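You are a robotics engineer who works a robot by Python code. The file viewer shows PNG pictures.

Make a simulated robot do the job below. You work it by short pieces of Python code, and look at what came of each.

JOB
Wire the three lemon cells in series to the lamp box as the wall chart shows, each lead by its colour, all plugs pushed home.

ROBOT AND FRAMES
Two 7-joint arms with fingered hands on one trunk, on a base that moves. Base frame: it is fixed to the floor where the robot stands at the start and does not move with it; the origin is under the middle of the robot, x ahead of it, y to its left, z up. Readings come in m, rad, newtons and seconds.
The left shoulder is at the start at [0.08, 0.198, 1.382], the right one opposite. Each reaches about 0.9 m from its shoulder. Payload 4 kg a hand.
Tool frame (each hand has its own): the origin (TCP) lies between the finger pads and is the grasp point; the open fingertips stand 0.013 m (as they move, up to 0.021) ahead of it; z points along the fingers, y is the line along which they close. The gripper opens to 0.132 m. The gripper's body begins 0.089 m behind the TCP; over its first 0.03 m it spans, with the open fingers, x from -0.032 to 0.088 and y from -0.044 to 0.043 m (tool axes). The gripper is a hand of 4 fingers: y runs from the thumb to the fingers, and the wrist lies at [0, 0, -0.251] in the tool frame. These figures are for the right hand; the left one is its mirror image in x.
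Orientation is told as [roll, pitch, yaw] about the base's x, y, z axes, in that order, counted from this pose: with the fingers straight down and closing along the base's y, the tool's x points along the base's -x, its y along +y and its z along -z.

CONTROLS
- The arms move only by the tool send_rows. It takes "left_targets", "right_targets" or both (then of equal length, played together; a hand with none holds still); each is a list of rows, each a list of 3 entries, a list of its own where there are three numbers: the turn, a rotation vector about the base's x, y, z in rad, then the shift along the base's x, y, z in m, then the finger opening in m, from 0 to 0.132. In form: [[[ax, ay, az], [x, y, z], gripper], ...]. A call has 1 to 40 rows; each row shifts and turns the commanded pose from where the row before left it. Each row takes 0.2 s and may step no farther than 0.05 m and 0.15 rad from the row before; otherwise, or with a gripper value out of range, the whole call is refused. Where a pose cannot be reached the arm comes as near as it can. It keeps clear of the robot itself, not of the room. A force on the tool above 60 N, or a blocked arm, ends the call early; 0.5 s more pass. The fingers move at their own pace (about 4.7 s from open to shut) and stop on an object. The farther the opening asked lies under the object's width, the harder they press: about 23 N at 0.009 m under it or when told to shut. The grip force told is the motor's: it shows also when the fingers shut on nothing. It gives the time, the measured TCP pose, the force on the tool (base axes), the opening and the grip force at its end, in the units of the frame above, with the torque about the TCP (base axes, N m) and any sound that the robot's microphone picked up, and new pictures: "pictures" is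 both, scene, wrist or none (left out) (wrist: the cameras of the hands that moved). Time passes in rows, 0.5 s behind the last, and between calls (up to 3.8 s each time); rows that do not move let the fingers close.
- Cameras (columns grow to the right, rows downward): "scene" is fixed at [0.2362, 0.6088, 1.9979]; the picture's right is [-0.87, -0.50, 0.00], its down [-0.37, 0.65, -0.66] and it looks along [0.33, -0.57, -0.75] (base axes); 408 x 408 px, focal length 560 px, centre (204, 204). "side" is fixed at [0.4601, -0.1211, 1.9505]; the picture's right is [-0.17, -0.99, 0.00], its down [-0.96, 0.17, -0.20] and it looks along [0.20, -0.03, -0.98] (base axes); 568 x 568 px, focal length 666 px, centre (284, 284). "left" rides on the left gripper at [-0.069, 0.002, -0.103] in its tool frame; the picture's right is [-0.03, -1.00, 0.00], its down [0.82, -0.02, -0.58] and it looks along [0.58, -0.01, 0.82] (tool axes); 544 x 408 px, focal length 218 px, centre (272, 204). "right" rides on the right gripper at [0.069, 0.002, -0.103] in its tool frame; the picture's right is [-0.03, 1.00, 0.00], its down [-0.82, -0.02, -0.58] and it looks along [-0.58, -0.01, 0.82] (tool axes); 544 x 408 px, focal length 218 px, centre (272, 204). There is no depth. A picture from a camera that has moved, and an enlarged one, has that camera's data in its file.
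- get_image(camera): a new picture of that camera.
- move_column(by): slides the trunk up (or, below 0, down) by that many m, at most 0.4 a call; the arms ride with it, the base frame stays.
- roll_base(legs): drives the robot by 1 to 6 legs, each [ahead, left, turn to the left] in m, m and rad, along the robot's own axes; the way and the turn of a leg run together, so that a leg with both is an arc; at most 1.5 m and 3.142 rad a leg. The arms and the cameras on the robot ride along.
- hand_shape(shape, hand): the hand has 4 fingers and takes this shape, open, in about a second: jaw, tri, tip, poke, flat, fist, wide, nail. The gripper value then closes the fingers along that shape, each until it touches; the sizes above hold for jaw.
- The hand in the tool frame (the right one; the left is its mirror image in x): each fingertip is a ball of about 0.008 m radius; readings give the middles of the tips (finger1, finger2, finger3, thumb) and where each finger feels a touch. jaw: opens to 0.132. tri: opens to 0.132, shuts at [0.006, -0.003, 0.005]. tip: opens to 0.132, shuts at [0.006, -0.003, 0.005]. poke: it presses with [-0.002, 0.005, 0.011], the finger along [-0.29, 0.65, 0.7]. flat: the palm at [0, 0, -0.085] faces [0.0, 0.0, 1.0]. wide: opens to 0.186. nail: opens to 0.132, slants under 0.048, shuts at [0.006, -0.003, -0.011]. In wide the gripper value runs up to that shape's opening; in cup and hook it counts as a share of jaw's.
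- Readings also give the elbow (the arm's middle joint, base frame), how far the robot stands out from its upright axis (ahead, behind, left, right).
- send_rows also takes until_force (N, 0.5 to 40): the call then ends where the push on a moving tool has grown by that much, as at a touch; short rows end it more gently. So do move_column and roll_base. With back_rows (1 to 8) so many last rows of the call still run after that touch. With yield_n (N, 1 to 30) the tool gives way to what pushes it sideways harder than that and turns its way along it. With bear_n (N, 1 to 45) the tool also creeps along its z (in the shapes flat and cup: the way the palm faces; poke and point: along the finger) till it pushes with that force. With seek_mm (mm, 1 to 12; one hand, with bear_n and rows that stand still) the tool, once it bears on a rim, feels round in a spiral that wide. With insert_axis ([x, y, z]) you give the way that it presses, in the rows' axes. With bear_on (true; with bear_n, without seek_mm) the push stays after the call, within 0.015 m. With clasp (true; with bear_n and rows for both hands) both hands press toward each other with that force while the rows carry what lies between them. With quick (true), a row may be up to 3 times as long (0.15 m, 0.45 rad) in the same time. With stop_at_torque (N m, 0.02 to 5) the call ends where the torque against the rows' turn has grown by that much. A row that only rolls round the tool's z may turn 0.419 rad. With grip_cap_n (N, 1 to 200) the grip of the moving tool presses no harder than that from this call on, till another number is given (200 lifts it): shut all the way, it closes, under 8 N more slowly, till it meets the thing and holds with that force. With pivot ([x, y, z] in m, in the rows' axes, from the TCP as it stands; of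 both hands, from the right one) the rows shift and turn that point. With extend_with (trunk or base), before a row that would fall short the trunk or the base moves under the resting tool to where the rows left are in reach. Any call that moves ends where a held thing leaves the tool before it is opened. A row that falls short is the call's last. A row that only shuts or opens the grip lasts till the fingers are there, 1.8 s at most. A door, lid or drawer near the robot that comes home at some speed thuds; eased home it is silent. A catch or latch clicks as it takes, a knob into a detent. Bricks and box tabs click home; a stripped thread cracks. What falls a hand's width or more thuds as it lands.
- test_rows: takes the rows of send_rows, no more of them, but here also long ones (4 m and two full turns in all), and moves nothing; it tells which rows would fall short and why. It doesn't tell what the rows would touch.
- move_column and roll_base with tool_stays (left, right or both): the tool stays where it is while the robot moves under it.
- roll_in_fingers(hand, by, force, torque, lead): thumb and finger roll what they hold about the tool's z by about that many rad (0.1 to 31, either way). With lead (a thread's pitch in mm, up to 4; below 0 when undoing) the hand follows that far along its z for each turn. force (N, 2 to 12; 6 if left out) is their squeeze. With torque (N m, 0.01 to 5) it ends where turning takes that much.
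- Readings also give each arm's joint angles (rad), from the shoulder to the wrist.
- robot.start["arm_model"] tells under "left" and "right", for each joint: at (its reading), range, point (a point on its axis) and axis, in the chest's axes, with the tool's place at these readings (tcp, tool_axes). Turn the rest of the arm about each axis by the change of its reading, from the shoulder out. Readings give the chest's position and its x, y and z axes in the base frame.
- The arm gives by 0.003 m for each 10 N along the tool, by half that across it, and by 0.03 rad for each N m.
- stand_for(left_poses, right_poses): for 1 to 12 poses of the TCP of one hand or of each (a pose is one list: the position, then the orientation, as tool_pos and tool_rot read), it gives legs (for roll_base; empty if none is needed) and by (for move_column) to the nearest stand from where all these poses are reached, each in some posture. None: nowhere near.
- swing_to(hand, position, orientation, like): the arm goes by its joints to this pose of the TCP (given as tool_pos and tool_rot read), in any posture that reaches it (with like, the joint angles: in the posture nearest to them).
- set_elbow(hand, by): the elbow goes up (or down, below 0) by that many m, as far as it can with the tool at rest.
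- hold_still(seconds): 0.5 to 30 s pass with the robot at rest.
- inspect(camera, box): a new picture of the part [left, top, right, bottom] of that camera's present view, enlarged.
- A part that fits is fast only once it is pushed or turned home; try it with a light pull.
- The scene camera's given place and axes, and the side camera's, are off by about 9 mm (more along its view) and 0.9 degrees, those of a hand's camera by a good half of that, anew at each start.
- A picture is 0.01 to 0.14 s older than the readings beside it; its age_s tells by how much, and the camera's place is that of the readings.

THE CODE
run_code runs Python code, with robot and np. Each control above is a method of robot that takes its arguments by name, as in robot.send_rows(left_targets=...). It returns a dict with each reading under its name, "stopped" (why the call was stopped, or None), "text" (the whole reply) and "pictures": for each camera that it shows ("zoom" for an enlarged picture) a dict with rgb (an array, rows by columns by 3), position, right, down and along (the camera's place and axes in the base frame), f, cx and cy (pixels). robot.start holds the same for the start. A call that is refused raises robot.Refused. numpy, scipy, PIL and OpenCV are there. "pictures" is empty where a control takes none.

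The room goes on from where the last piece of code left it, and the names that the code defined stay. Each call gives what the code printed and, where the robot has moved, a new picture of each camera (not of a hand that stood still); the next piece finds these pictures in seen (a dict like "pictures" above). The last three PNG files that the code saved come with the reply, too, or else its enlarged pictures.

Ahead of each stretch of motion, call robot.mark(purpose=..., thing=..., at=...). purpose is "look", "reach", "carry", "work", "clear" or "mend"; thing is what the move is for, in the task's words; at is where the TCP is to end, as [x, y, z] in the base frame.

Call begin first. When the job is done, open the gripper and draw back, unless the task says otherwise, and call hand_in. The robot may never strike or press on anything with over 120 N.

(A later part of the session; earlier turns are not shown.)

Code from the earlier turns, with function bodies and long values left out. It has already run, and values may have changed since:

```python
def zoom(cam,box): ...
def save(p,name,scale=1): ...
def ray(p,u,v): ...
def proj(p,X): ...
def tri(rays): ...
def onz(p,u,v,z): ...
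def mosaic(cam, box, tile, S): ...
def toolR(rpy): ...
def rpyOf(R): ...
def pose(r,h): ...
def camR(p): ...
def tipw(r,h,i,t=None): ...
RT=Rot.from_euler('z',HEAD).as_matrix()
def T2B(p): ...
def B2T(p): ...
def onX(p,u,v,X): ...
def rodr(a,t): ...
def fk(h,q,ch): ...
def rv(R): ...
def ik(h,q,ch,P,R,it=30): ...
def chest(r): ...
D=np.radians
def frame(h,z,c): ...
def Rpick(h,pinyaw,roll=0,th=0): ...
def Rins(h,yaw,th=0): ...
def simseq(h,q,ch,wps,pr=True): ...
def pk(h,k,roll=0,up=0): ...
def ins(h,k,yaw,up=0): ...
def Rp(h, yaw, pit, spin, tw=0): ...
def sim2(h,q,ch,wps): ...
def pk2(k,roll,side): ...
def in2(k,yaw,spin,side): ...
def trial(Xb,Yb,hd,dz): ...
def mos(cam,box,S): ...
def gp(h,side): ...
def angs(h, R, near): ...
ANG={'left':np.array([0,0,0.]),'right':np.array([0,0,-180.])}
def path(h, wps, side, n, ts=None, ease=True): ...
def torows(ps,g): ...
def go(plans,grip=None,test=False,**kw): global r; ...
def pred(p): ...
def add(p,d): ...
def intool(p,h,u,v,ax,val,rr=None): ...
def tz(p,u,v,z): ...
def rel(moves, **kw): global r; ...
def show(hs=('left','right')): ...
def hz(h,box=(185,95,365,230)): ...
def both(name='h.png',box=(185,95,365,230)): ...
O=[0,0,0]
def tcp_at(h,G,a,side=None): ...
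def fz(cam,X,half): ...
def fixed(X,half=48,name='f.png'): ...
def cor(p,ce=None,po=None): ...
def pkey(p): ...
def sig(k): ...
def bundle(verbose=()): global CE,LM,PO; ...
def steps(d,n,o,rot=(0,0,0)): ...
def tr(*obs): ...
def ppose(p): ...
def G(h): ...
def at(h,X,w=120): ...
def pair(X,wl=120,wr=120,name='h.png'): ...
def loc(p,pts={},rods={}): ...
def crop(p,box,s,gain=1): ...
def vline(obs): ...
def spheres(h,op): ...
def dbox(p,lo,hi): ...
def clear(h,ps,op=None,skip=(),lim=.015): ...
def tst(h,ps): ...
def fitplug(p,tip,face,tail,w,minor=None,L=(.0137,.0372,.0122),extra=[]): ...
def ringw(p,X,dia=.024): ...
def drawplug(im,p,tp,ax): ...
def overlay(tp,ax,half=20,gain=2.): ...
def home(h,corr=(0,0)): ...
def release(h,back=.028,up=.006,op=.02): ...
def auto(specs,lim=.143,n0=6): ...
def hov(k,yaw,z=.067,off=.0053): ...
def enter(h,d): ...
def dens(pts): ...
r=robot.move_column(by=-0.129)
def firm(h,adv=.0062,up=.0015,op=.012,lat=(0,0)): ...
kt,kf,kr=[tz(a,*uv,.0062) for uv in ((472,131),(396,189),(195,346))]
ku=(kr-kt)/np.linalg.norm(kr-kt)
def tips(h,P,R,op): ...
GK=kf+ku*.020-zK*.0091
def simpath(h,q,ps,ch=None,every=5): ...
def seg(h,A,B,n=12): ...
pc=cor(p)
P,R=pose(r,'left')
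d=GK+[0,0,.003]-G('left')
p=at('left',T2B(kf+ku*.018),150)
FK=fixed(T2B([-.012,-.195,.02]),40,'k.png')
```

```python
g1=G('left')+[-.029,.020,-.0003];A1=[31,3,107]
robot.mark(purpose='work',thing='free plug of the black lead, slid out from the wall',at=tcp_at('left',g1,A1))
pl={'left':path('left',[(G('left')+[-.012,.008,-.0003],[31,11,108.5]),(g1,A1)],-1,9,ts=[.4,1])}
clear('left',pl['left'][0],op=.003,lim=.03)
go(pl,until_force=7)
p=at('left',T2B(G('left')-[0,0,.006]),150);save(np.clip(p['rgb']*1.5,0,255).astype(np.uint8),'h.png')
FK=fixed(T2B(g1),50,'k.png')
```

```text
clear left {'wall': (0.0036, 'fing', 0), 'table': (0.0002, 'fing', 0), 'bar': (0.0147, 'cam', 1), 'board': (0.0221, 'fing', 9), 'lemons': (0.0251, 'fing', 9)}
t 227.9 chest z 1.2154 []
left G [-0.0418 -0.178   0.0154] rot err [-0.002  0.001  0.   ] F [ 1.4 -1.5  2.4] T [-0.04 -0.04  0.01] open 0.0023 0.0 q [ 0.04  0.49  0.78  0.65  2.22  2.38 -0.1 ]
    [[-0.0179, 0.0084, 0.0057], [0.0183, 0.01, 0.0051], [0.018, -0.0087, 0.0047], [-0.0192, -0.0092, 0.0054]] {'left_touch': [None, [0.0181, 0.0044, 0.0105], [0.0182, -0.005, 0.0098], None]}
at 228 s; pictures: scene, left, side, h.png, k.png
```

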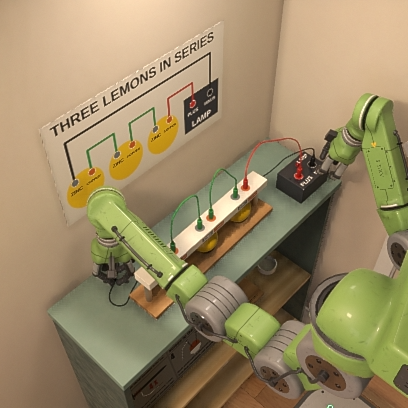

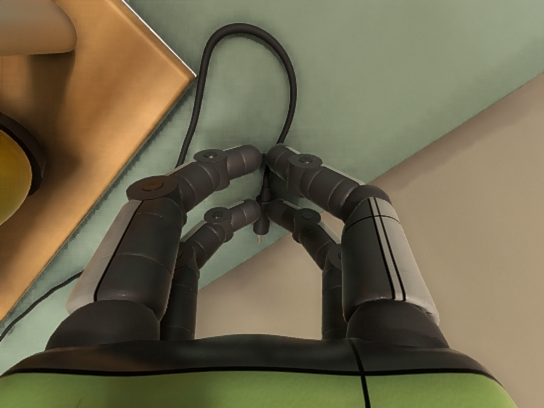

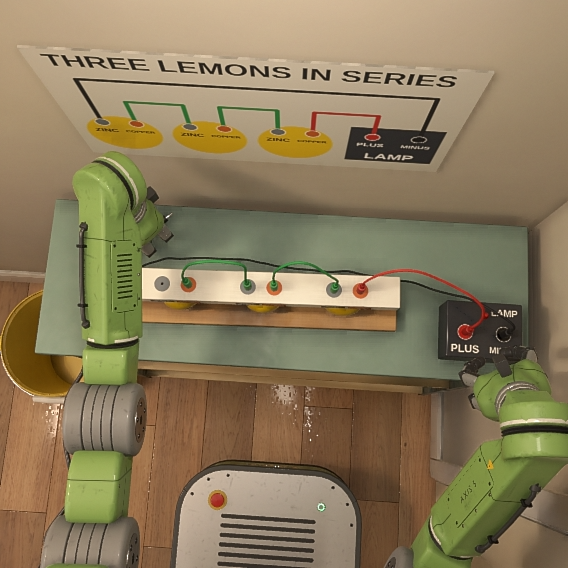

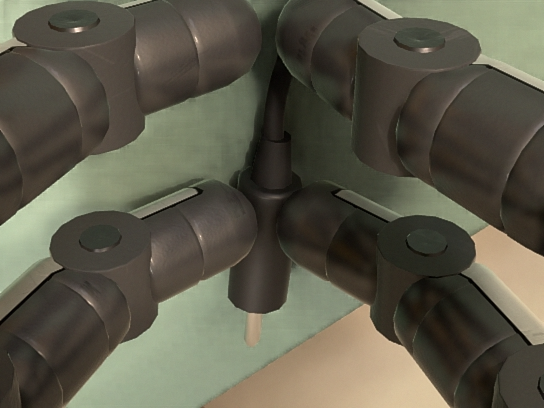

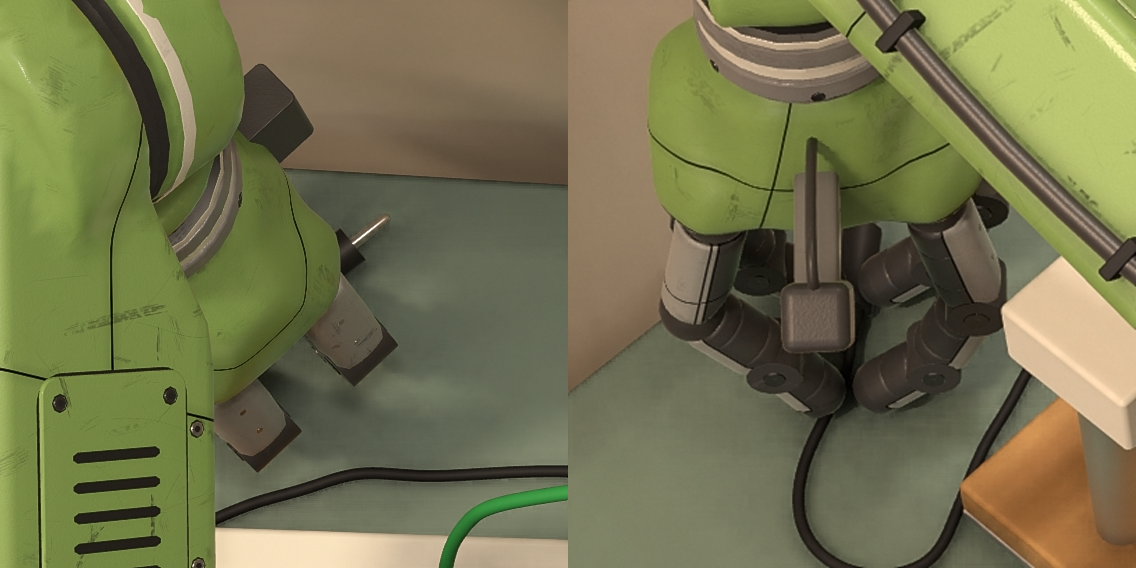

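```python
kt,kf,kr=[tz(p,*uv,.0062) for uv in ((252,346),(258,296),(274,137))]
print(kt,kf,kr,np.linalg.norm(kf-kr),np.linalg.norm(kt-kf))
ku=(kr-kt)/np.linalg.norm(kr-kt);print('cord azimuth',np.degrees(np.arctan2(ku[1],ku[0])))
print(tz(FK[0],387,216,.0062),tz(FK[0],351,246,.0062))
print(kf+ku*.0155-G('left'),(G('left')-kf)@ku)
w=dict(seen['left'],cam='left')
print([tz(w,u,v,.002)[:2].round(3) for u,v in ((283,137),(294,95),(283,55),(240,28),(208,50),(197,105),(180,163))])
print([tz(FK[0],u,v,.002)[:2].round(3) for u,v in ((220,519),(370,473),(560,470))])
```

```text
[-0.01444059 -0.20817643  0.0062    ] [-0.02452294 -0.19724196  0.0062    ] [-0.05109116 -0.16923186  0.0062    ] 0.038606167977346346 0.014873338616533748
cord azimuth 133.2618387491693
[-0.01549146 -0.20509232  0.0062    ] [-0.025576   -0.19511805  0.0062    ]
[ 0.0066751  -0.00797736 -0.00919439] 0.025884014860315288
[array([-0.067, -0.141]), array([-0.081, -0.123]), array([-0.098, -0.117]), array([-0.118, -0.125]), array([-0.122, -0.142]), array([-0.11 , -0.164]), array([-0.097, -0.198])]
[array([-0.111, -0.163]), array([-0.095, -0.207]), array([-0.09 , -0.264])]
at 228 s; pictures: none, as the robot has not moved
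```

```python
g2=np.array([-.0360,-.1842,.0094]);A2=[31,1,103]
robot.mark(purpose='reach',thing='free plug of the black lead',at=tcp_at('left',g2,A2))
ps,an=path('left',[(G('left')+[.004,-.0043,-.0015],[31,1.8,104]),(g2,A2)],-1,5,ts=[.55,1])
clear('left',ps,op=.0165,lim=.02)
go({'left':([ps[0]]+ps,an)},{'left':.0175},until_force=4)
p=at('left',T2B(G('left')-[0,0,.003]),150);save(np.clip(p['rgb']*1.5,0,255).astype(np.uint8),'h.png')
FK=fixed(T2B(g1),50,'k.png')
```

```text
clear left {'wall': (0.0108, 'fing', 5), 'chart': (0.0163, 'wrist', 5), 'table': (-0.0003, 'fing', 5), 'board': (0.0183, 'fing', 0)}
t 229.9 chest z 1.2154 []
left G [-0.0363 -0.1835  0.0103] rot err [-0.002 -0.003  0.004] F [-0.9  0.4  2.9] T [0.02 0.1  0.02] open 0.018 0.1 q [ 0.04  0.56  0.72  0.59  2.26  2.36 -0.15]
    [[-0.0183, 0.0166, 0.0049], [0.0179, 0.0174, 0.0051], [0.0177, -0.0171, 0.0047], [-0.0191, -0.0172, 0.0051]] {'left_touch': [[-0.0205, 0.0157, 0.0139], None, None, None]}
at 230 s; pictures: scene, left, side, h.png, k.png
```

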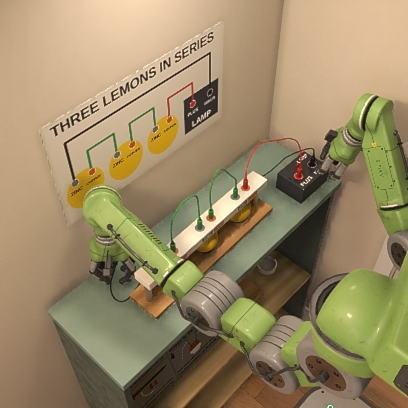

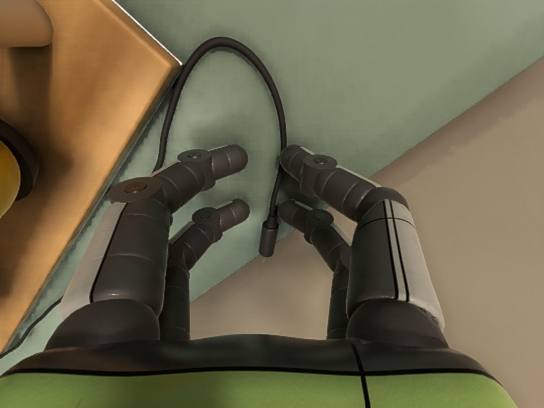

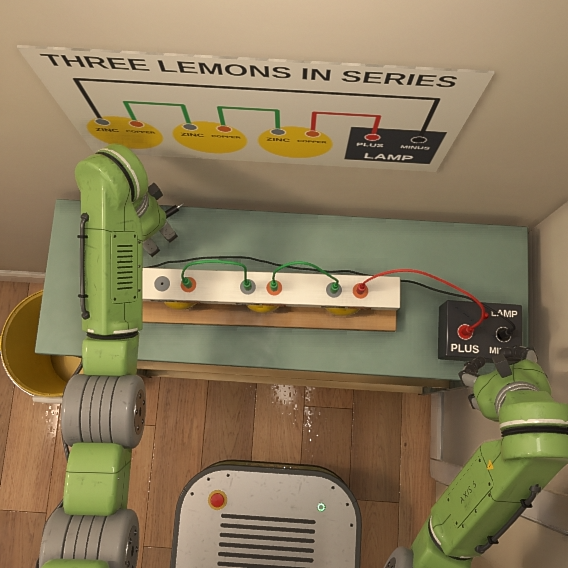

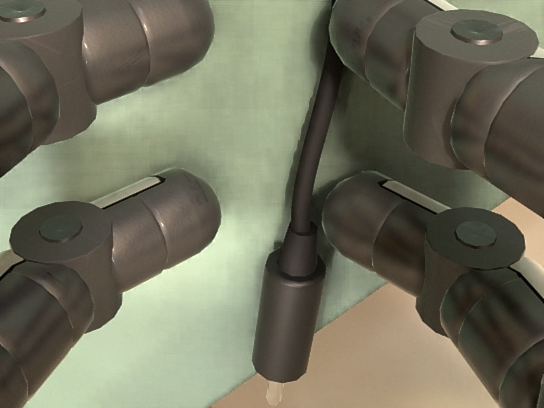

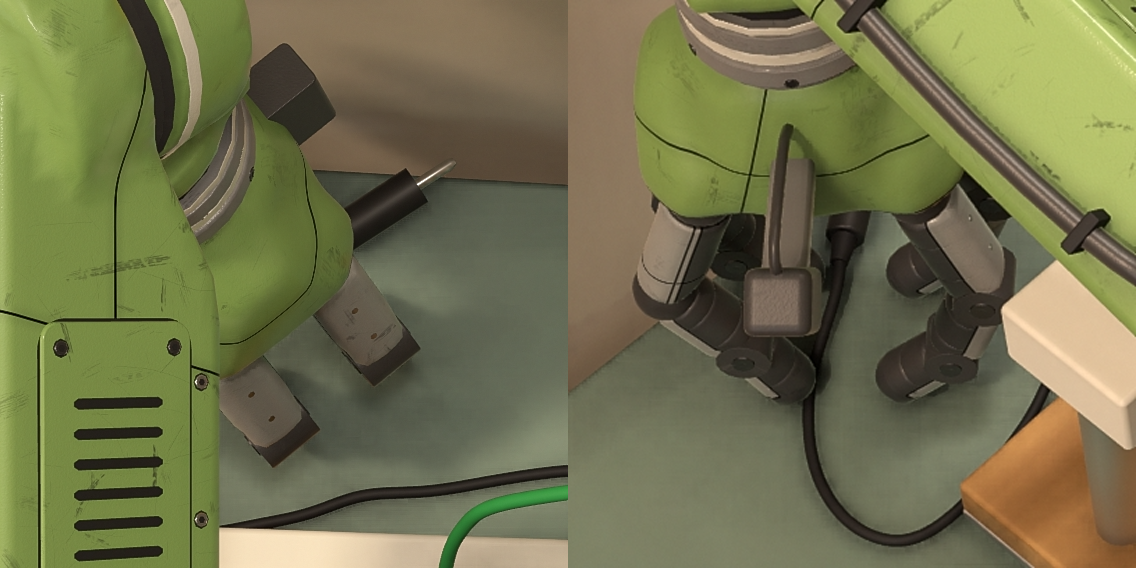

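```python
kt,kf,kr=[tz(p,*uv,.0068) for uv in ((274,405),(280,366),(301,228))]
print(kt,kf,kr,np.linalg.norm(kf-kr),np.linalg.norm(kt-kf))
ku=(kr-kt)/np.linalg.norm(kr-kt);print('cord azimuth',np.degrees(np.arctan2(ku[1],ku[0])))
FK=fixed(T2B([-.012,-.2,.006]),24,'k.png')
im=np.clip(FK[0]['rgb']*1.6,0,255).astype(np.uint8);save(im,'k.png')
for s in (.015,.017,.019):
  for an in ([42,12,90],[46,12,90],[46,14,90],[50,12,90],[44,15,90]):
    R=Rp('left',*an);z=RT.T@R[:,2];gz=.0098+.0155*np.sin(D(an[1]));g=kf+ku*s;g[2]=.0062;g=g+z*(gz-.0062)/z[2]
    P=T2B(g)-R@gp('left',-1)
    print(s,an,g.round(4),tips('left',P,R,.015)[:,2].round(4),end=' ');clear('left',[(P,R)],op=.015,lim=.02)
```

```text
[ 0.00286367 -0.22386491  0.0068    ] [-0.0052223  -0.21375941  0.0068    ] [-0.02906415 -0.18403139  0.0068    ] 0.03810759208338708 0.012942333525585893
cord azimuth 128.7132779996104
0.015 [42, 12, 90] [-0.0157 -0.203   0.013 ] [0.0162 0.0098 0.0162 0.0098] clear left {'wall': (-0.0026, 'fing', 0), 'table': (0.0005, 'fing', 0)}
0.015 [46, 12, 90] [-0.0156 -0.2031  0.013 ] [0.0162 0.0098 0.0162 0.0098] clear left {'wall': (-0.0011, 'fing', 0), 'table': (0.0005, 'fing', 0)}
0.015 [46, 14, 90] [-0.0159 -0.2034  0.0135] [0.0173 0.0098 0.0173 0.0098] clear left {'wall': (0.0005, 'fing', 0), 'table': (0.0005, 'fing', 0), 'bar': (0.0199, 'cam', 0)}
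0.015 [50, 12, 90] [-0.0155 -0.2032  0.013 ] [0.0162 0.0098 0.0162 0.0098] clear left {'wall': (0.0004, 'fing', 0), 'table': (0.0005, 'fing', 0)}
0.015 [44, 15, 90] [-0.0161 -0.2035  0.0138] [0.0178 0.0098 0.0178 0.0098] clear left {'wall': (0.0007, 'fing', 0), 'table': (0.0005, 'fing', 0)}
0.017 [42, 12, 90] [-0.0169 -0.2015  0.013 ] [0.0162 0.0098 0.0162 0.0098] clear left {'wall': (-0.0013, 'fing', 0), 'table': (0.0005, 'fing', 0)}
0.017 [46, 12, 90] [-0.0169 -0.2015  0.013 ] [0.0162 0.0098 0.0162 0.0098] clear left {'wall': (0.0001, 'fing', 0), 'table': (0.0005, 'fing', 0)}
0.017 [46, 14, 90] [-0.0171 -0.2018  0.0135] [0.0173 0.0098 0.0173 0.0098] clear left {'wall': (0.0018, 'fing', 0), 'table': (0.0005, 'fing', 0), 'bar': (0.0192, 'cam', 0)}
0.017 [50, 12, 90] [-0.0168 -0.2016  0.013 ] [0.0162 0.0098 0.0162 0.0098] clear left {'wall': (0.0017, 'fing', 0), 'table': (0.0005, 'fing', 0), 'bar': (0.0192, 'cam', 0)}
0.017 [44, 15, 90] [-0.0173 -0.2019  0.0138] [0.0178 0.0098 0.0178 0.0098] clear left {'wall': (0.002, 'fing', 0), 'table': (0.0005, 'fing', 0), 'bar': (0.0193, 'cam', 0)}
0.019 [42, 12, 90] [-0.0182 -0.1999  0.013 ] [0.0162 0.0098 0.0162 0.0098] clear left {'wall': (-0.0001, 'fing', 0), 'table': (0.0005, 'fing', 0)}
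0.019 [46, 12, 90] [-0.0181 -0.2     0.013 ] [0.0162 0.0098 0.0162 0.0098] clear left {'wall': (0.0014, 'fing', 0), 'table': (0.0005, 'fing', 0)}
0.019 [46, 14, 90] [-0.0184 -0.2003  0.0135] [0.0173 0.0098 0.0173 0.0098] clear left {'wall': (0.003, 'fing', 0), 'table': (0.0005, 'fing', 0), 'bar': (0.0186, 'cam', 0)}
0.019 [50, 12, 90] [-0.018 -0.2    0.013] [0.0162 0.0098 0.0162 0.0098] clear left {'wall': (0.0029, 'fing', 0), 'table': (0.0005, 'fing', 0), 'bar': (0.0184, 'cam', 0)}
0.019 [44, 15, 90] [-0.0186 -0.2004  0.0138] [0.0178 0.0098 0.0178 0.0098] clear left {'wall': (0.0032, 'fing', 0), 'table': (0.0005, 'fing', 0), 'bar': (0.0187, 'cam', 0)}
at 230 s; pictures: k.png
```

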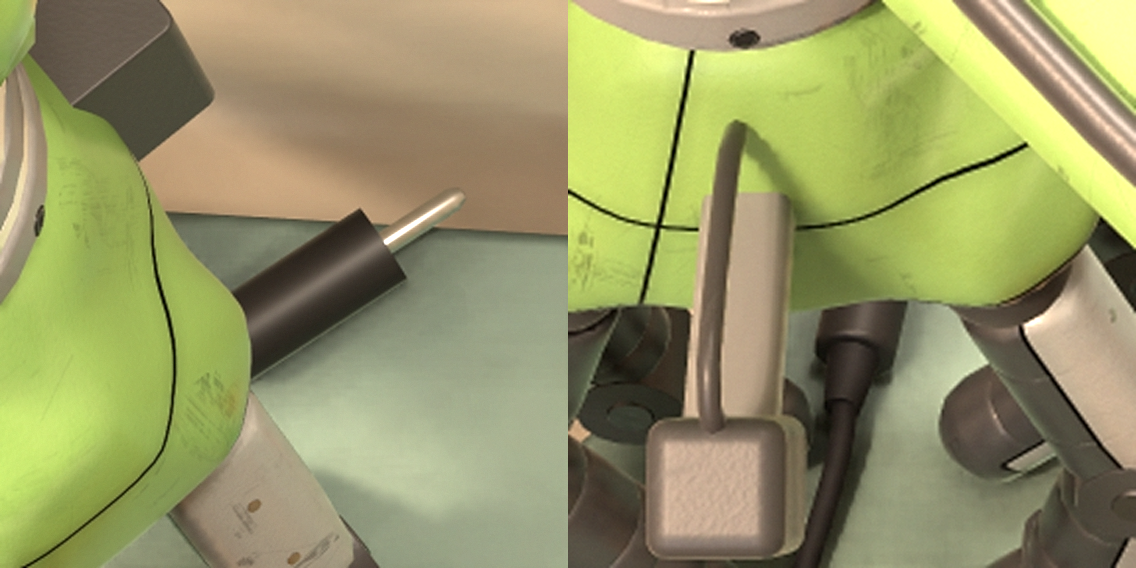

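```python
print(tz(FK[0],464,193,.0065),tz(FK[0],383,245,.0065),tz(FK[1],845,402,.0062))
A3=[45,14,90];g3=np.array([-.0178,-.2012,.0160])
robot.mark(purpose='mend',thing='free plug of the black lead',at=tcp_at('left',g3-[0,0,.004],A3))
ANG['left']=np.array([45,1,89.])
ps,an=path('left',[([-.0285,-.1895,.0155],[45,8,89.5]),(g3,A3)],-1,7,ts=[.45,1])
clear('left',ps,op=.014,lim=.02)
go({'left':(ps,an)},{'left':[.0175]*4+[.0135]*3},until_force=5)
p=at('left',T2B(G('left')-[0,0,.005]),150);save(np.clip(p['rgb']*1.5,0,255).astype(np.uint8),'h.png')
FK=fixed(T2B([-.012,-.195,.02]),40,'k.png')
```

```text
[ 0.00309524 -0.22430501  0.0065    ] [-0.00550711 -0.21325047  0.0065    ] [-0.02762689 -0.18493094  0.0062    ]
clear left {'wall': (0.0023, 'fing', 7), 'chart': (0.0174, 'wrist', 0), 'table': (0.0005, 'fing', 0)}
t 231.8 chest z 1.2154 []
left G [-0.0179 -0.2023  0.0129] rot err [ 0.003  0.003 -0.004] F [-0.5 -0.6  0.9] T [-0.03 -0.02 -0.03] open 0.0131 0.0 q [-0.07  0.47  0.73  0.74  2.16  2.22  0.01]
    [[-0.0187, 0.0141, 0.005], [0.0183, 0.0151, 0.0053], [0.0183, -0.0152, 0.0056], [-0.019, -0.0145, 0.0051]] {}
at 232 s; pictures: scene, left, side, h.png, k.png
```

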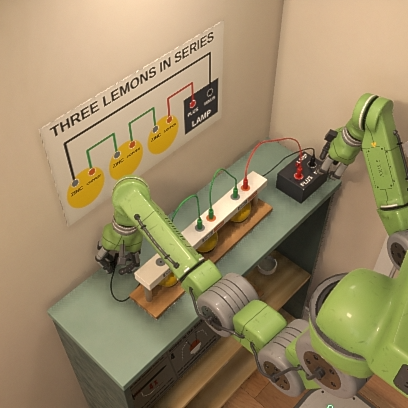

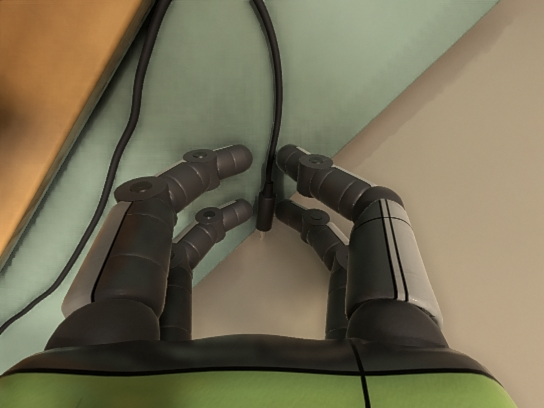

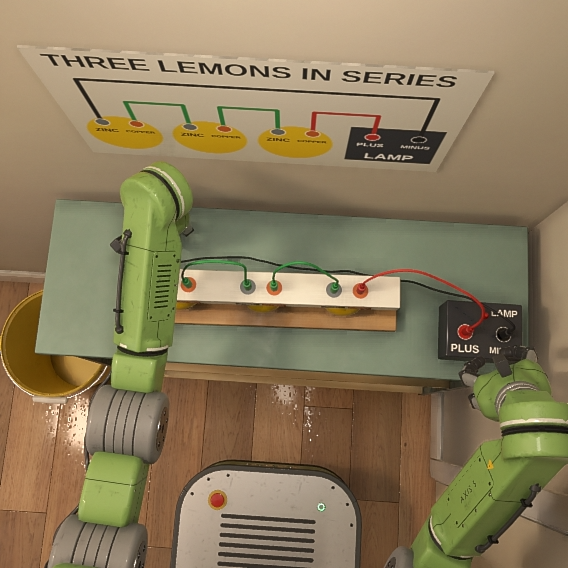

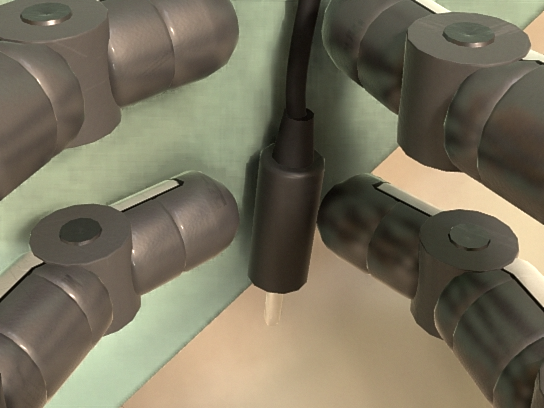

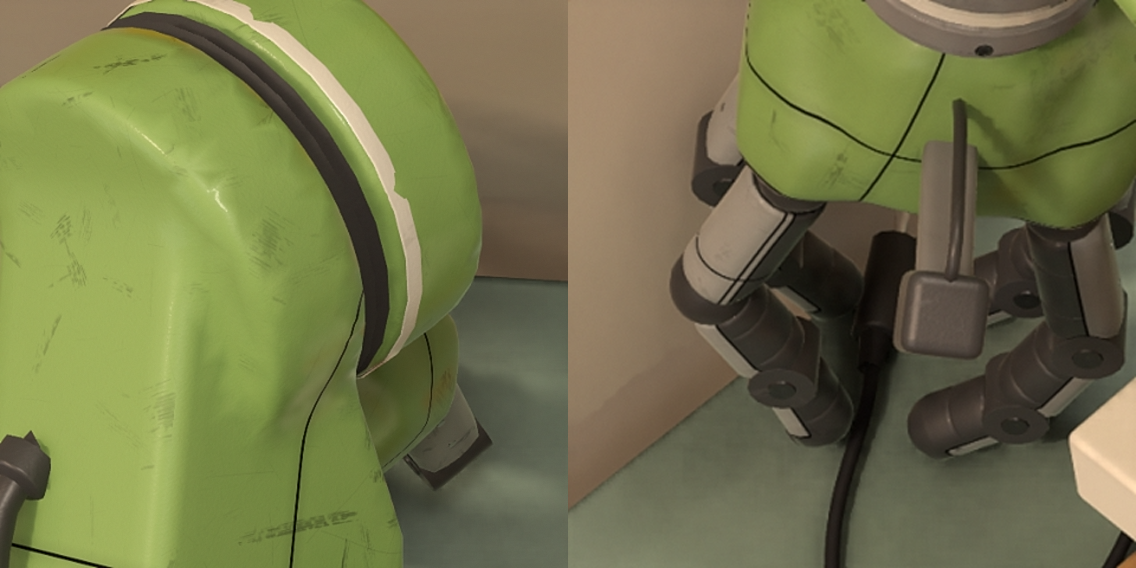

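```python
kt,kf,kr=[tz(p,*uv,.0062) for uv in ((272,326),(277,279),(299,116))]
ku=(kr-kt)/np.linalg.norm(kr-kt);print(kt,kf,kr,np.linalg.norm(kf-kr),np.degrees(np.arctan2(ku[1],ku[0])),'s',(G('left')-kf)@ku)
A4=[42.5,13.5,90]
ps,an=path('left',[(G('left')+[-.0003,-.0007,-.0012],A4)],-1,3)
go({'left':(ps+[ps[-1]]*2,an)},{'left':[.0105,.0105,.003,.003,.003]})
p=at('left',T2B(G('left')-[0,0,.005]),150);save(np.clip(p['rgb']*1.5,0,255).astype(np.uint8),'h.png')
FK=fixed(T2B([-.012,-.195,.02]),40,'k.png')
```

```text
[ 0.00473675 -0.22538614  0.0062    ] [-0.00365443 -0.21537946  0.0062    ] [-0.0271657  -0.18601621  0.0062    ] 0.03761622653365243 129.01871814217978 s 0.019157476070333267
t 233.1 chest z 1.2154 []
left G [-0.0167 -0.2037  0.0127] rot err [-0.     0.     0.001] F [0.2 0.1 1.6] T [-0.04 -0.03 -0.01] open 0.0066 3.1 q [-0.06  0.46  0.73  0.74  2.18  2.21 -0.02]
    [[-0.0176, 0.0071, 0.0033], [0.0175, 0.0092, 0.0047], [0.0182, -0.0102, 0.0048], [-0.0182, -0.0071, 0.0044]] {'left_mean force': [-0.24, 0.4, 1.49], 'left_touch': [None, [0.0192, 0.0036, 0.0079], [0.0184, -0.0052, 0.0088], None]}
at 233 s; pictures: scene, left, side, h.png, k.png
```

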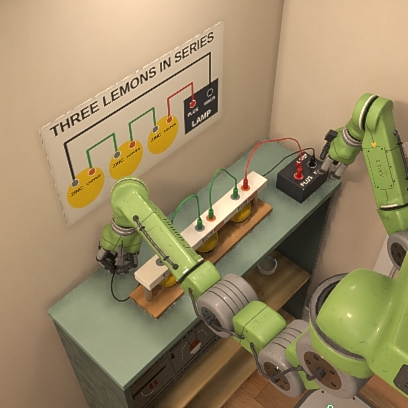

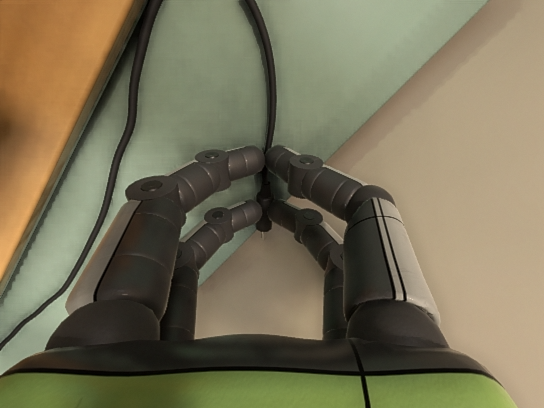

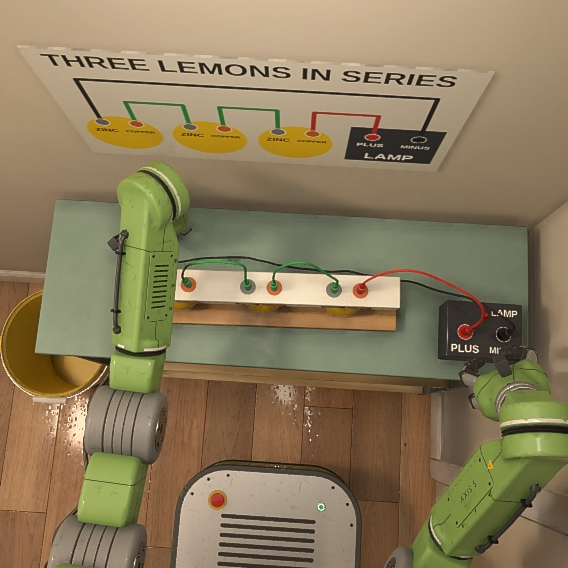

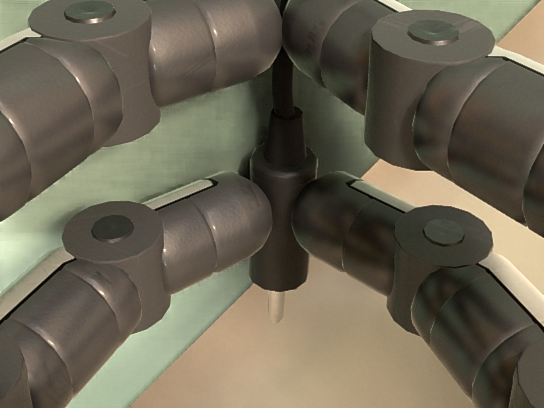

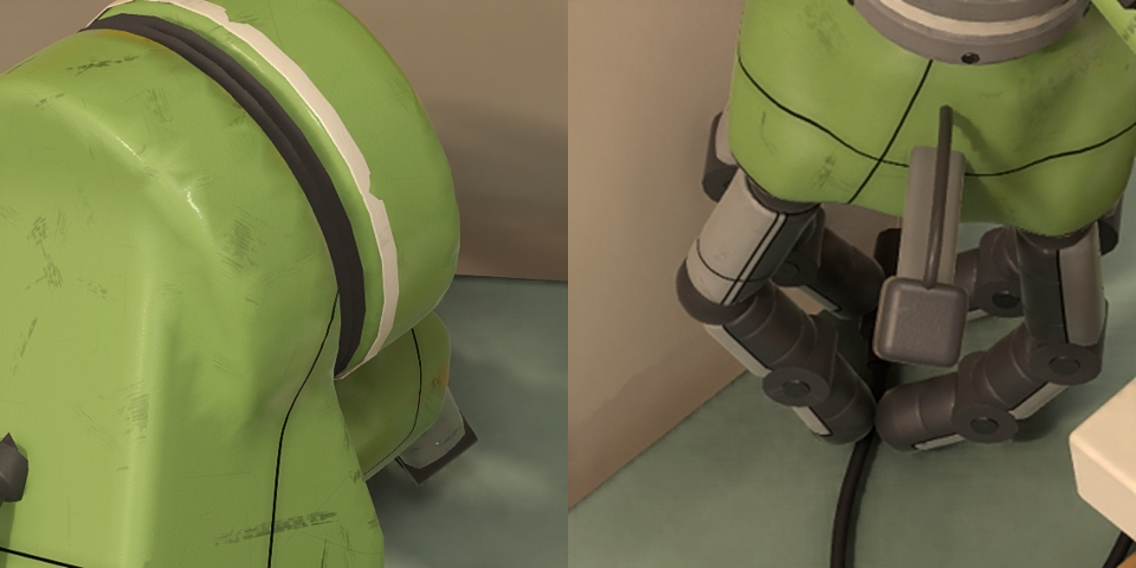

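```python
g=G('left');A5=[42,5,90]
ps,an=path('left',[(g+[-.008,-.003,-.0005],[42,10,90]),(g+[-.012,-.004,-.0030],A5)],-1,7,ts=[.45,1])
clear('left',ps,op=.005,lim=.02)
go({'left':(ps,an)},until_force=14)
p=at('left',T2B(G('left')-[0,0,.005]),150);save(np.clip(p['rgb']*1.5,0,255).astype(np.uint8),'h.png')
FK=fixed(T2B([-.03,-.195,.02]),40,'k.png')
```

```text
clear left {'wall': (0.0019, 'fing', 0), 'table': (-0.0005, 'fing', 7)}
t 235.3 chest z 1.2154 []
left G [-0.0278 -0.207   0.0144] rot err [-0.002 -0.005 -0.004] F [1.7 0.5 7.7] T [-0.02 -0.12  0.06] open 0.0053 2.9 q [-0.02  0.54  0.72  0.64  2.23  2.31 -0.11]
    [[-0.0176, 0.0071, 0.0033], [0.0182, 0.007, 0.0036], [0.0179, -0.0103, 0.0038], [-0.0182, -0.0071, 0.0044]] {'left_touch': [None, [0.0187, 0.0017, 0.0076], [0.0174, -0.0062, 0.0111], None]}
at 235 s; pictures: scene, left, side, h.png, k.png
```

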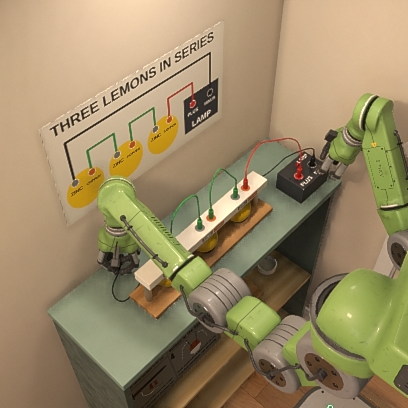

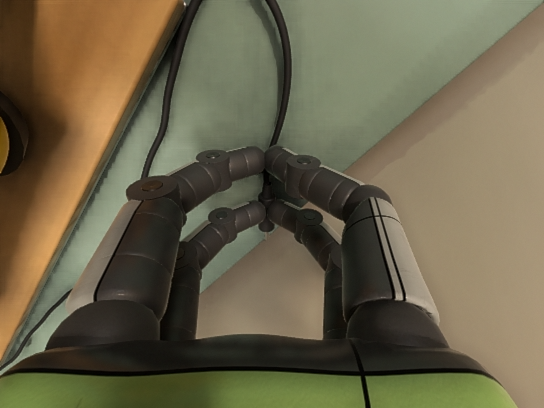

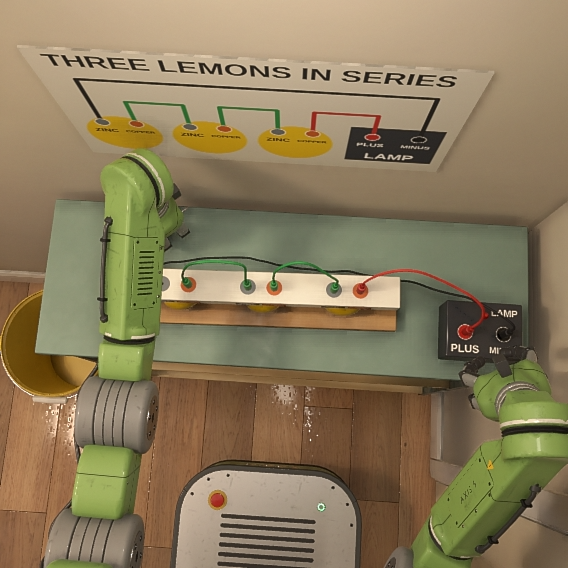

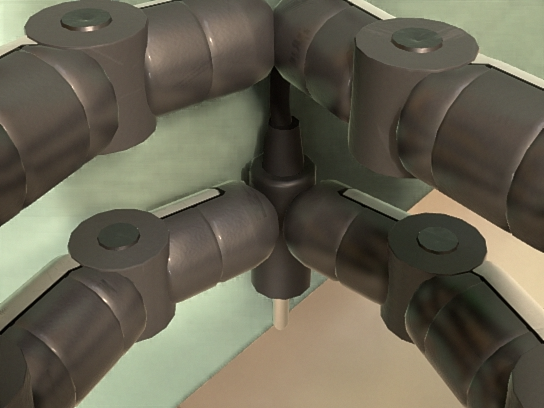

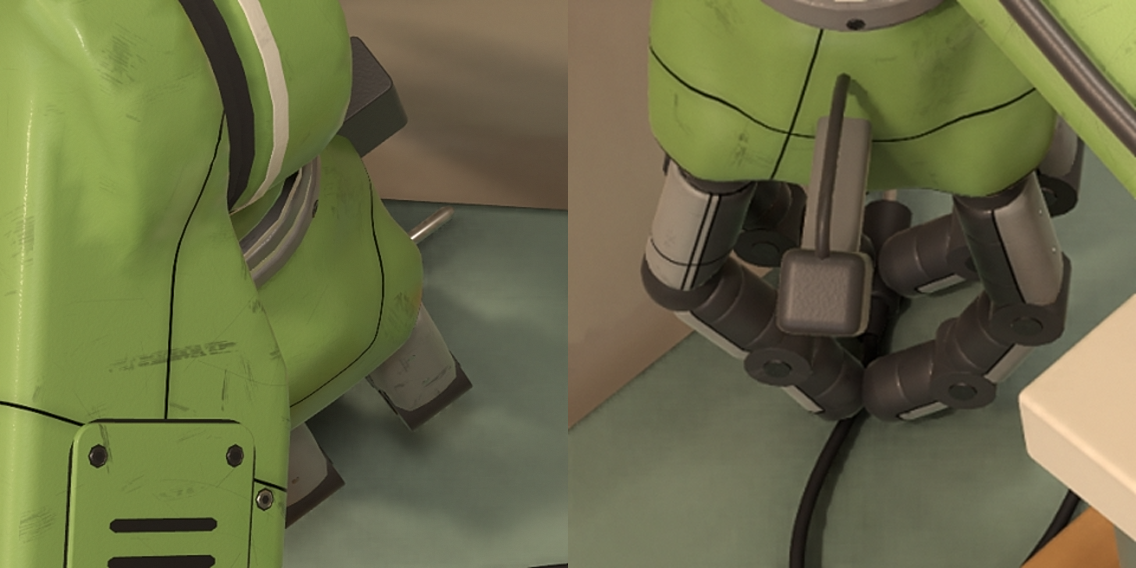

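```python
rel({'left':[([.0003,.0003,-.001],.003),([.0004,.0004,-.001],.009),([.0003,.0003,-.0008],.009),(O,.009)]})
p=at('left',T2B(G('left')-[0,0,.005]),150);save(np.clip(p['rgb']*1.5,0,255).astype(np.uint8),'h.png')
FK=fixed(T2B([-.03,-.195,.02]),40,'k.png')
```

```text
t 236.7 chest z 1.2143 []
left G [-0.028  -0.2057  0.0103] rot err [-0.001 -0.002 -0.004] F [ 0.5 -0.9  4.8] T [-0.03  0.03  0.02] open 0.0098 0.1 q [-0.02  0.55  0.71  0.64  2.24  2.31 -0.11]
    [[-0.0178, 0.0111, 0.0054], [0.0186, 0.0106, 0.0044], [0.0172, -0.0149, 0.0062], [-0.0194, -0.0117, 0.0047]] {'left_touch': [[-0.0185, 0.0103, 0.0141], [0.0184, 0.0089, 0.0123], [0.0177, -0.0077, 0.008], None]}
at 237 s; pictures: scene, left, side, h.png, k.png
```

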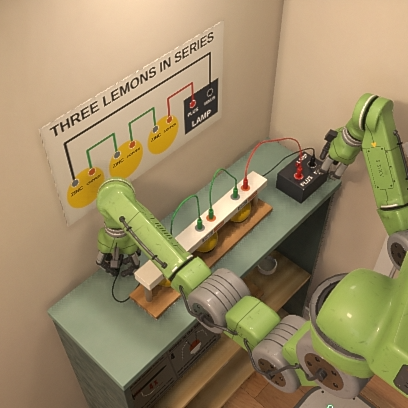

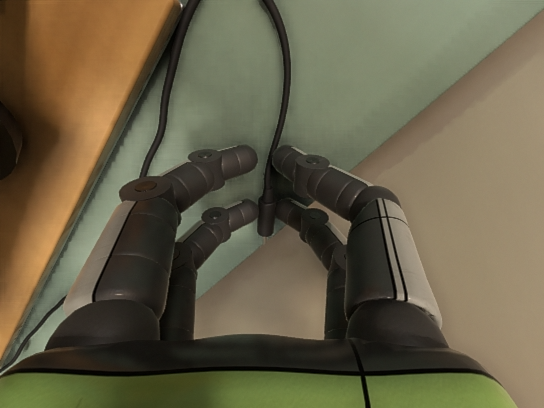

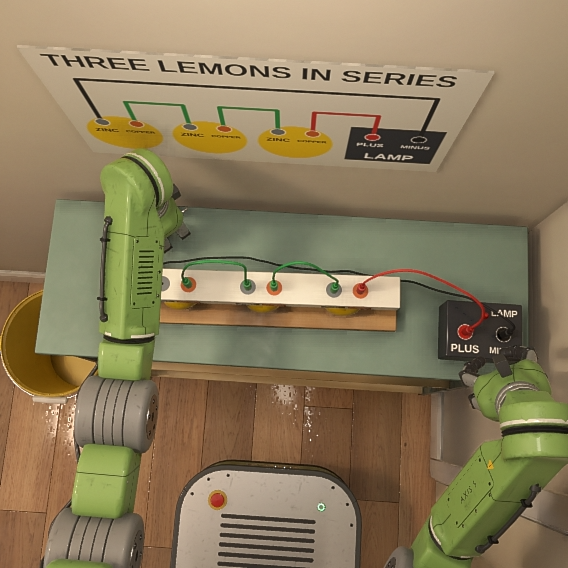

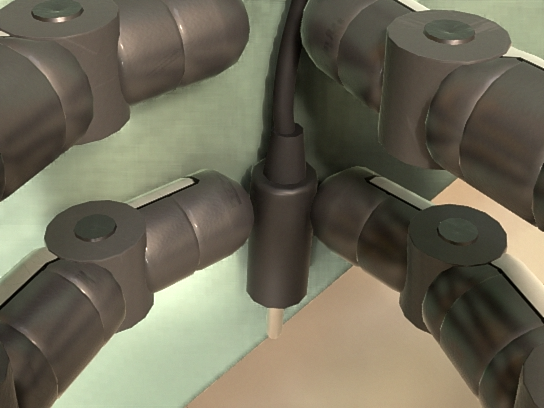

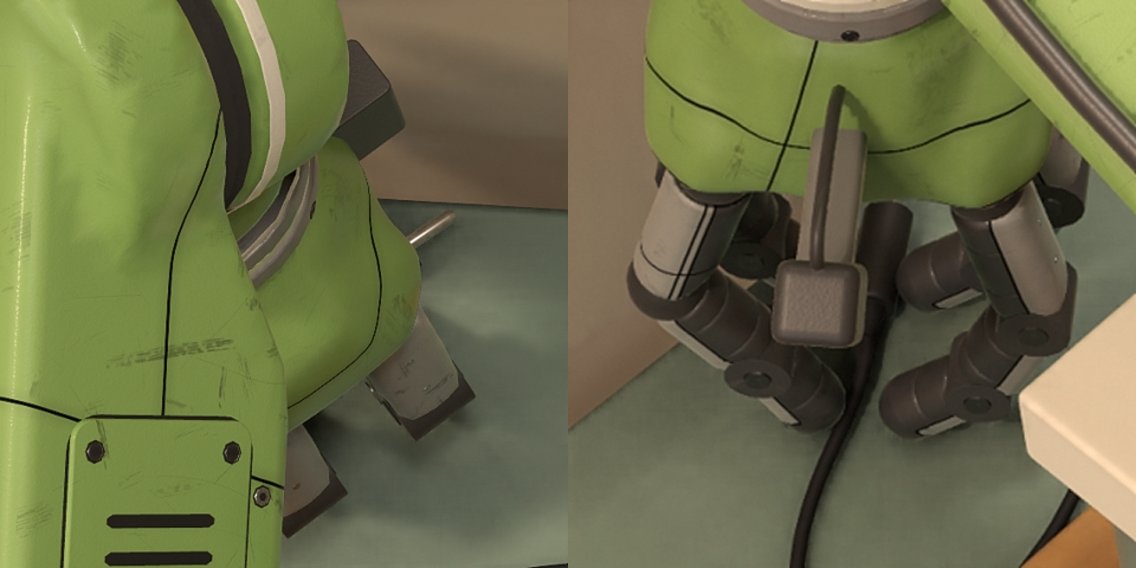

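```python
rel({'left':[([.0005,.0005,.0004],.003),([.0002,.0002,.0002],.003),(O,.003)]})
p=at('left',T2B(G('left')-[0,0,.005]),150);save(np.clip(p['rgb']*1.5,0,255).astype(np.uint8),'h.png')
FK=fixed(T2B([-.03,-.195,.02]),40,'k.png')
```

```text
t 239.0 chest z 1.2146 ['stopped in row 3 (left hand): the held thing left the tool; the commanded pose is now the measured one']
left G [-0.0276 -0.2046  0.0099] rot err [-0.004  0.004 -0.006] F [-0.8 -1.3  1.7] T [-0.04 -0.02 -0.02] open 0.005 6.3 q [-0.02  0.55  0.71  0.63  2.24  2.31 -0.12]
    [[-0.0174, 0.0055, 0.0026], [0.0186, 0.0106, 0.0044], [0.0183, -0.0111, 0.006], [-0.0194, -0.0074, 0.0038]] {'left_touch': [None, [0.0186, 0.0058, 0.0067], [0.0185, -0.0061, 0.0068], None]}
at 239 s; pictures: scene, left, side, h.png, k.png
```

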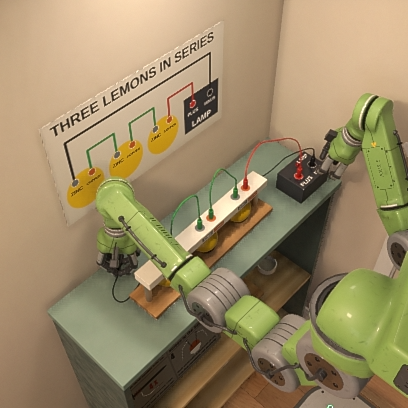

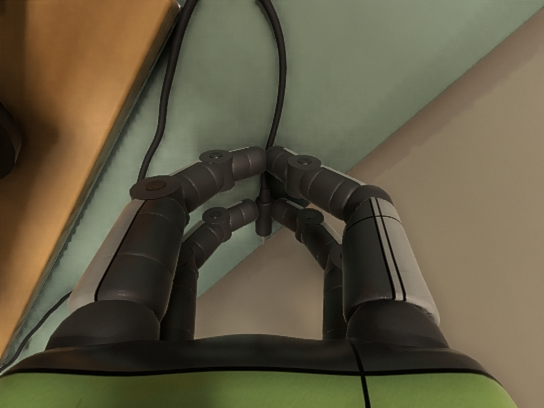

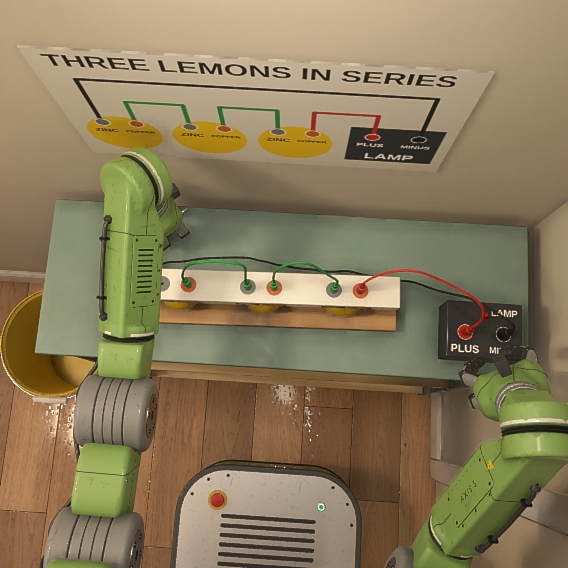

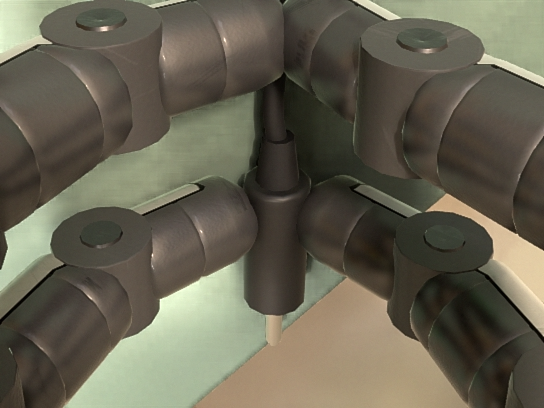

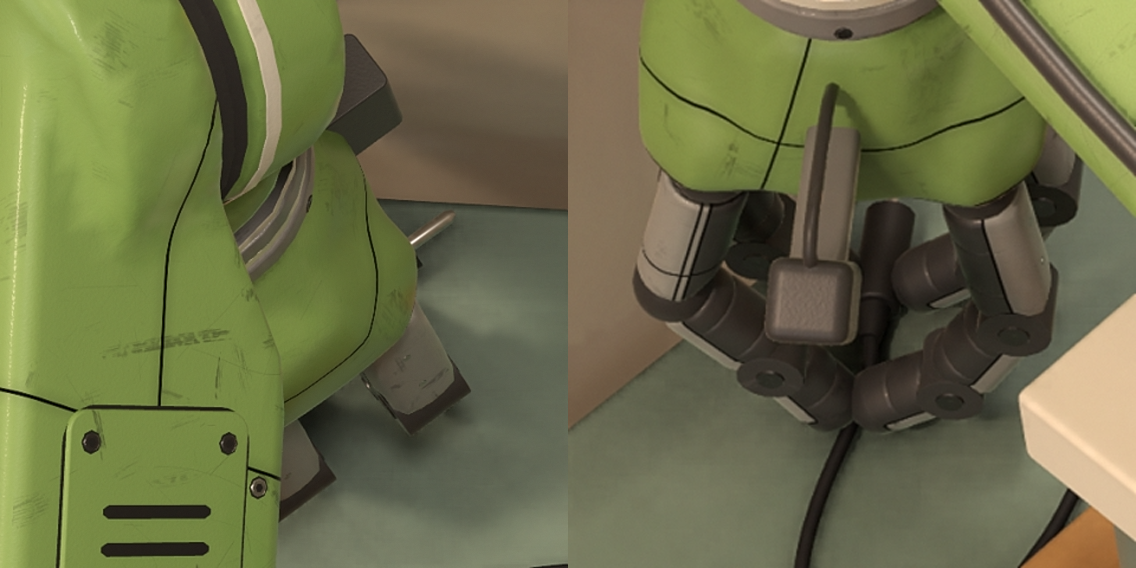

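```python
AZ=[0,90,0];GZ=hov('Z1',0,z=.043,off=.0042)
robot.mark(purpose='carry',thing='black plug to zinc socket of first lemon',at=tcp_at('left',GZ,AZ))
g=G('left')
ps,an=path('left',[(g+[-.001,.001,.01],A5),(g+[-.005,.005,.034],[41,7,89])],-1,6,ts=[.45,1])
clear('left',ps,op=.005,lim=.02)
go({'left':(ps,an)})
p=at('left',T2B(G('left')-[0,0,.005]),150);save(np.clip(p['rgb']*1.5,0,255).astype(np.uint8),'h.png')
for yaw in (-6,0,5):
    W=[([-.045,-.19,.125],[36,20,82]),([-.10,-.178,.185],[16,58,40]),([-.155,-.197,.182],[yaw+2,85,6]),(hov('Z1',yaw,z=.043,off=.0042),[yaw,90,0])]
    pl=auto({'left':(W,None)},n0=24);clear('left',pl['left'][0],op=.005,lim=.025);clear('left',pl['left'][0][-1:],op=.016);print(yaw,tst('left',pl['left'][0]))
    simpath('left',np.array(r['left_joint angles']),pl['left'][0],every=12)
```

```text
clear left {'wall': (0.0063, 'fing', 0), 'chart': (0.0192, 'wrist', 0), 'table': (-0.0002, 'fing', 0)}
t 240.7 chest z 1.2147 []
left G [-0.0328 -0.1998  0.0446] rot err [-0.002 -0.003 -0.003] F [ 0.5 -0.1  0. ] T [-0.01  0.04  0.  ] open 0.0041 0.1 q [-0.02  0.5   0.84  0.63  2.15  2.4  -0.22]
    [[-0.0187, 0.0093, 0.0051], [0.0174, 0.0103, 0.0063], [0.0174, -0.0112, 0.0059], [-0.0187, -0.0092, 0.0038]] {'left_touch': [None, [0.0187, 0.0046, 0.0079], [0.0179, -0.0058, 0.0072], None]}
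rows 24
clear left {'wall': (0.0124, 'fing', 0), 'C1': (0.0147, 'fing', 24), 'C1Z2': (0.0142, 'blk', 9)}
clear left {'C1': (0.0113, 'fing', 0), 'C1Z2': (0.0112, 'fing', 0)}
-6 left hand would fall short: row 21, 22, 23 (row 21: joint 5 at its end (1 is at the shoulder); short by 0.008 m and 0.087 rad; another posture of the arm reaches the last pose; with extend_with the robot looks for a place from which the rows are in reach)
0 [-0.02  0.5   0.84  0.63  2.15  2.39 -0.22] 0.0 elb [-0.36 -0.2   0.21] wr [-0.07 -0.21  0.3 ]
12 [-0.11 -0.34  1.37  1.36  2.2   1.86 -1.04] 0.0 elb [-0.51 -0.2   0.15] wr [-0.28 -0.23  0.35]
21 [ 0.02 -0.13  0.01  2.57  2.86  1.2  -1.77] 0.0077 elb [-0.62 -0.19  0.03] wr [-0.4  -0.19  0.24]
22 [-0.02 -0.21  0.02  2.57  2.86  1.05 -1.77] 0.0172 elb [-0.65 -0.19  0.03] wr [-0.41 -0.2   0.22]
23 [-0.08 -0.26 -0.05  2.57  2.86  0.84 -1.71] 0.0175 elb [-0.68 -0.19  0.03] wr [-0.42 -0.21  0.2 ]
24 [-0.11 -0.28 -0.1   2.57  2.86  0.72 -1.68] 0.0157 elb [-0.69 -0.18  0.03] wr [-0.42 -0.22  0.18]
rows 24
clear left {'wall': (0.0124, 'fing', 0), 'C1': (0.0121, 'fing', 24), 'C1Z2': (0.0116, 'fing', 24)}
clear left {'C1': (0.0084, 'fing', 0), 'C1Z2': (0.0081, 'fing', 0)}
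0 every row is in reach
0 [-0.02  0.5   0.84  0.63  2.15  2.39 -0.22] 0.0 elb [-0.36 -0.2   0.21] wr [-0.07 -0.21  0.3 ]
12 [-0.1  -0.33  1.37  1.35  2.2   1.88 -1.03] 0.0 elb [-0.51 -0.2   0.15] wr [-0.28 -0.23  0.35]
24 [-0.15 -0.85  0.81  2.04  2.65  0.53 -1.38] 0.0 elb [-0.71 -0.18  0.08] wr [-0.42 -0.22  0.18]
rows 24
clear left {'wall': (0.0124, 'fing', 0), 'C1': (0.0095, 'fing', 24), 'C1Z2': (0.0086, 'fing', 24)}
clear left {'C1': (0.0059, 'fing', 0), 'C1Z2': (0.0057, 'fing', 0)}
5 every row is in reach
0 [-0.02  0.5   0.84  0.63  2.15  2.39 -0.22] 0.0 elb [-0.36 -0.2   0.21] wr [-0.07 -0.21  0.3 ]
12 [-0.1  -0.32  1.37  1.34  2.2   1.89 -1.03] 0.0 elb [-0.51 -0.2   0.15] wr [-0.27 -0.23  0.35]
24 [-0.26 -0.82  0.8   2.03  2.26  0.65 -1.11] 0.0 elb [-0.7  -0.17  0.08] wr [-0.42 -0.25  0.18]
at 241 s; pictures: scene, left, side, h.png
```

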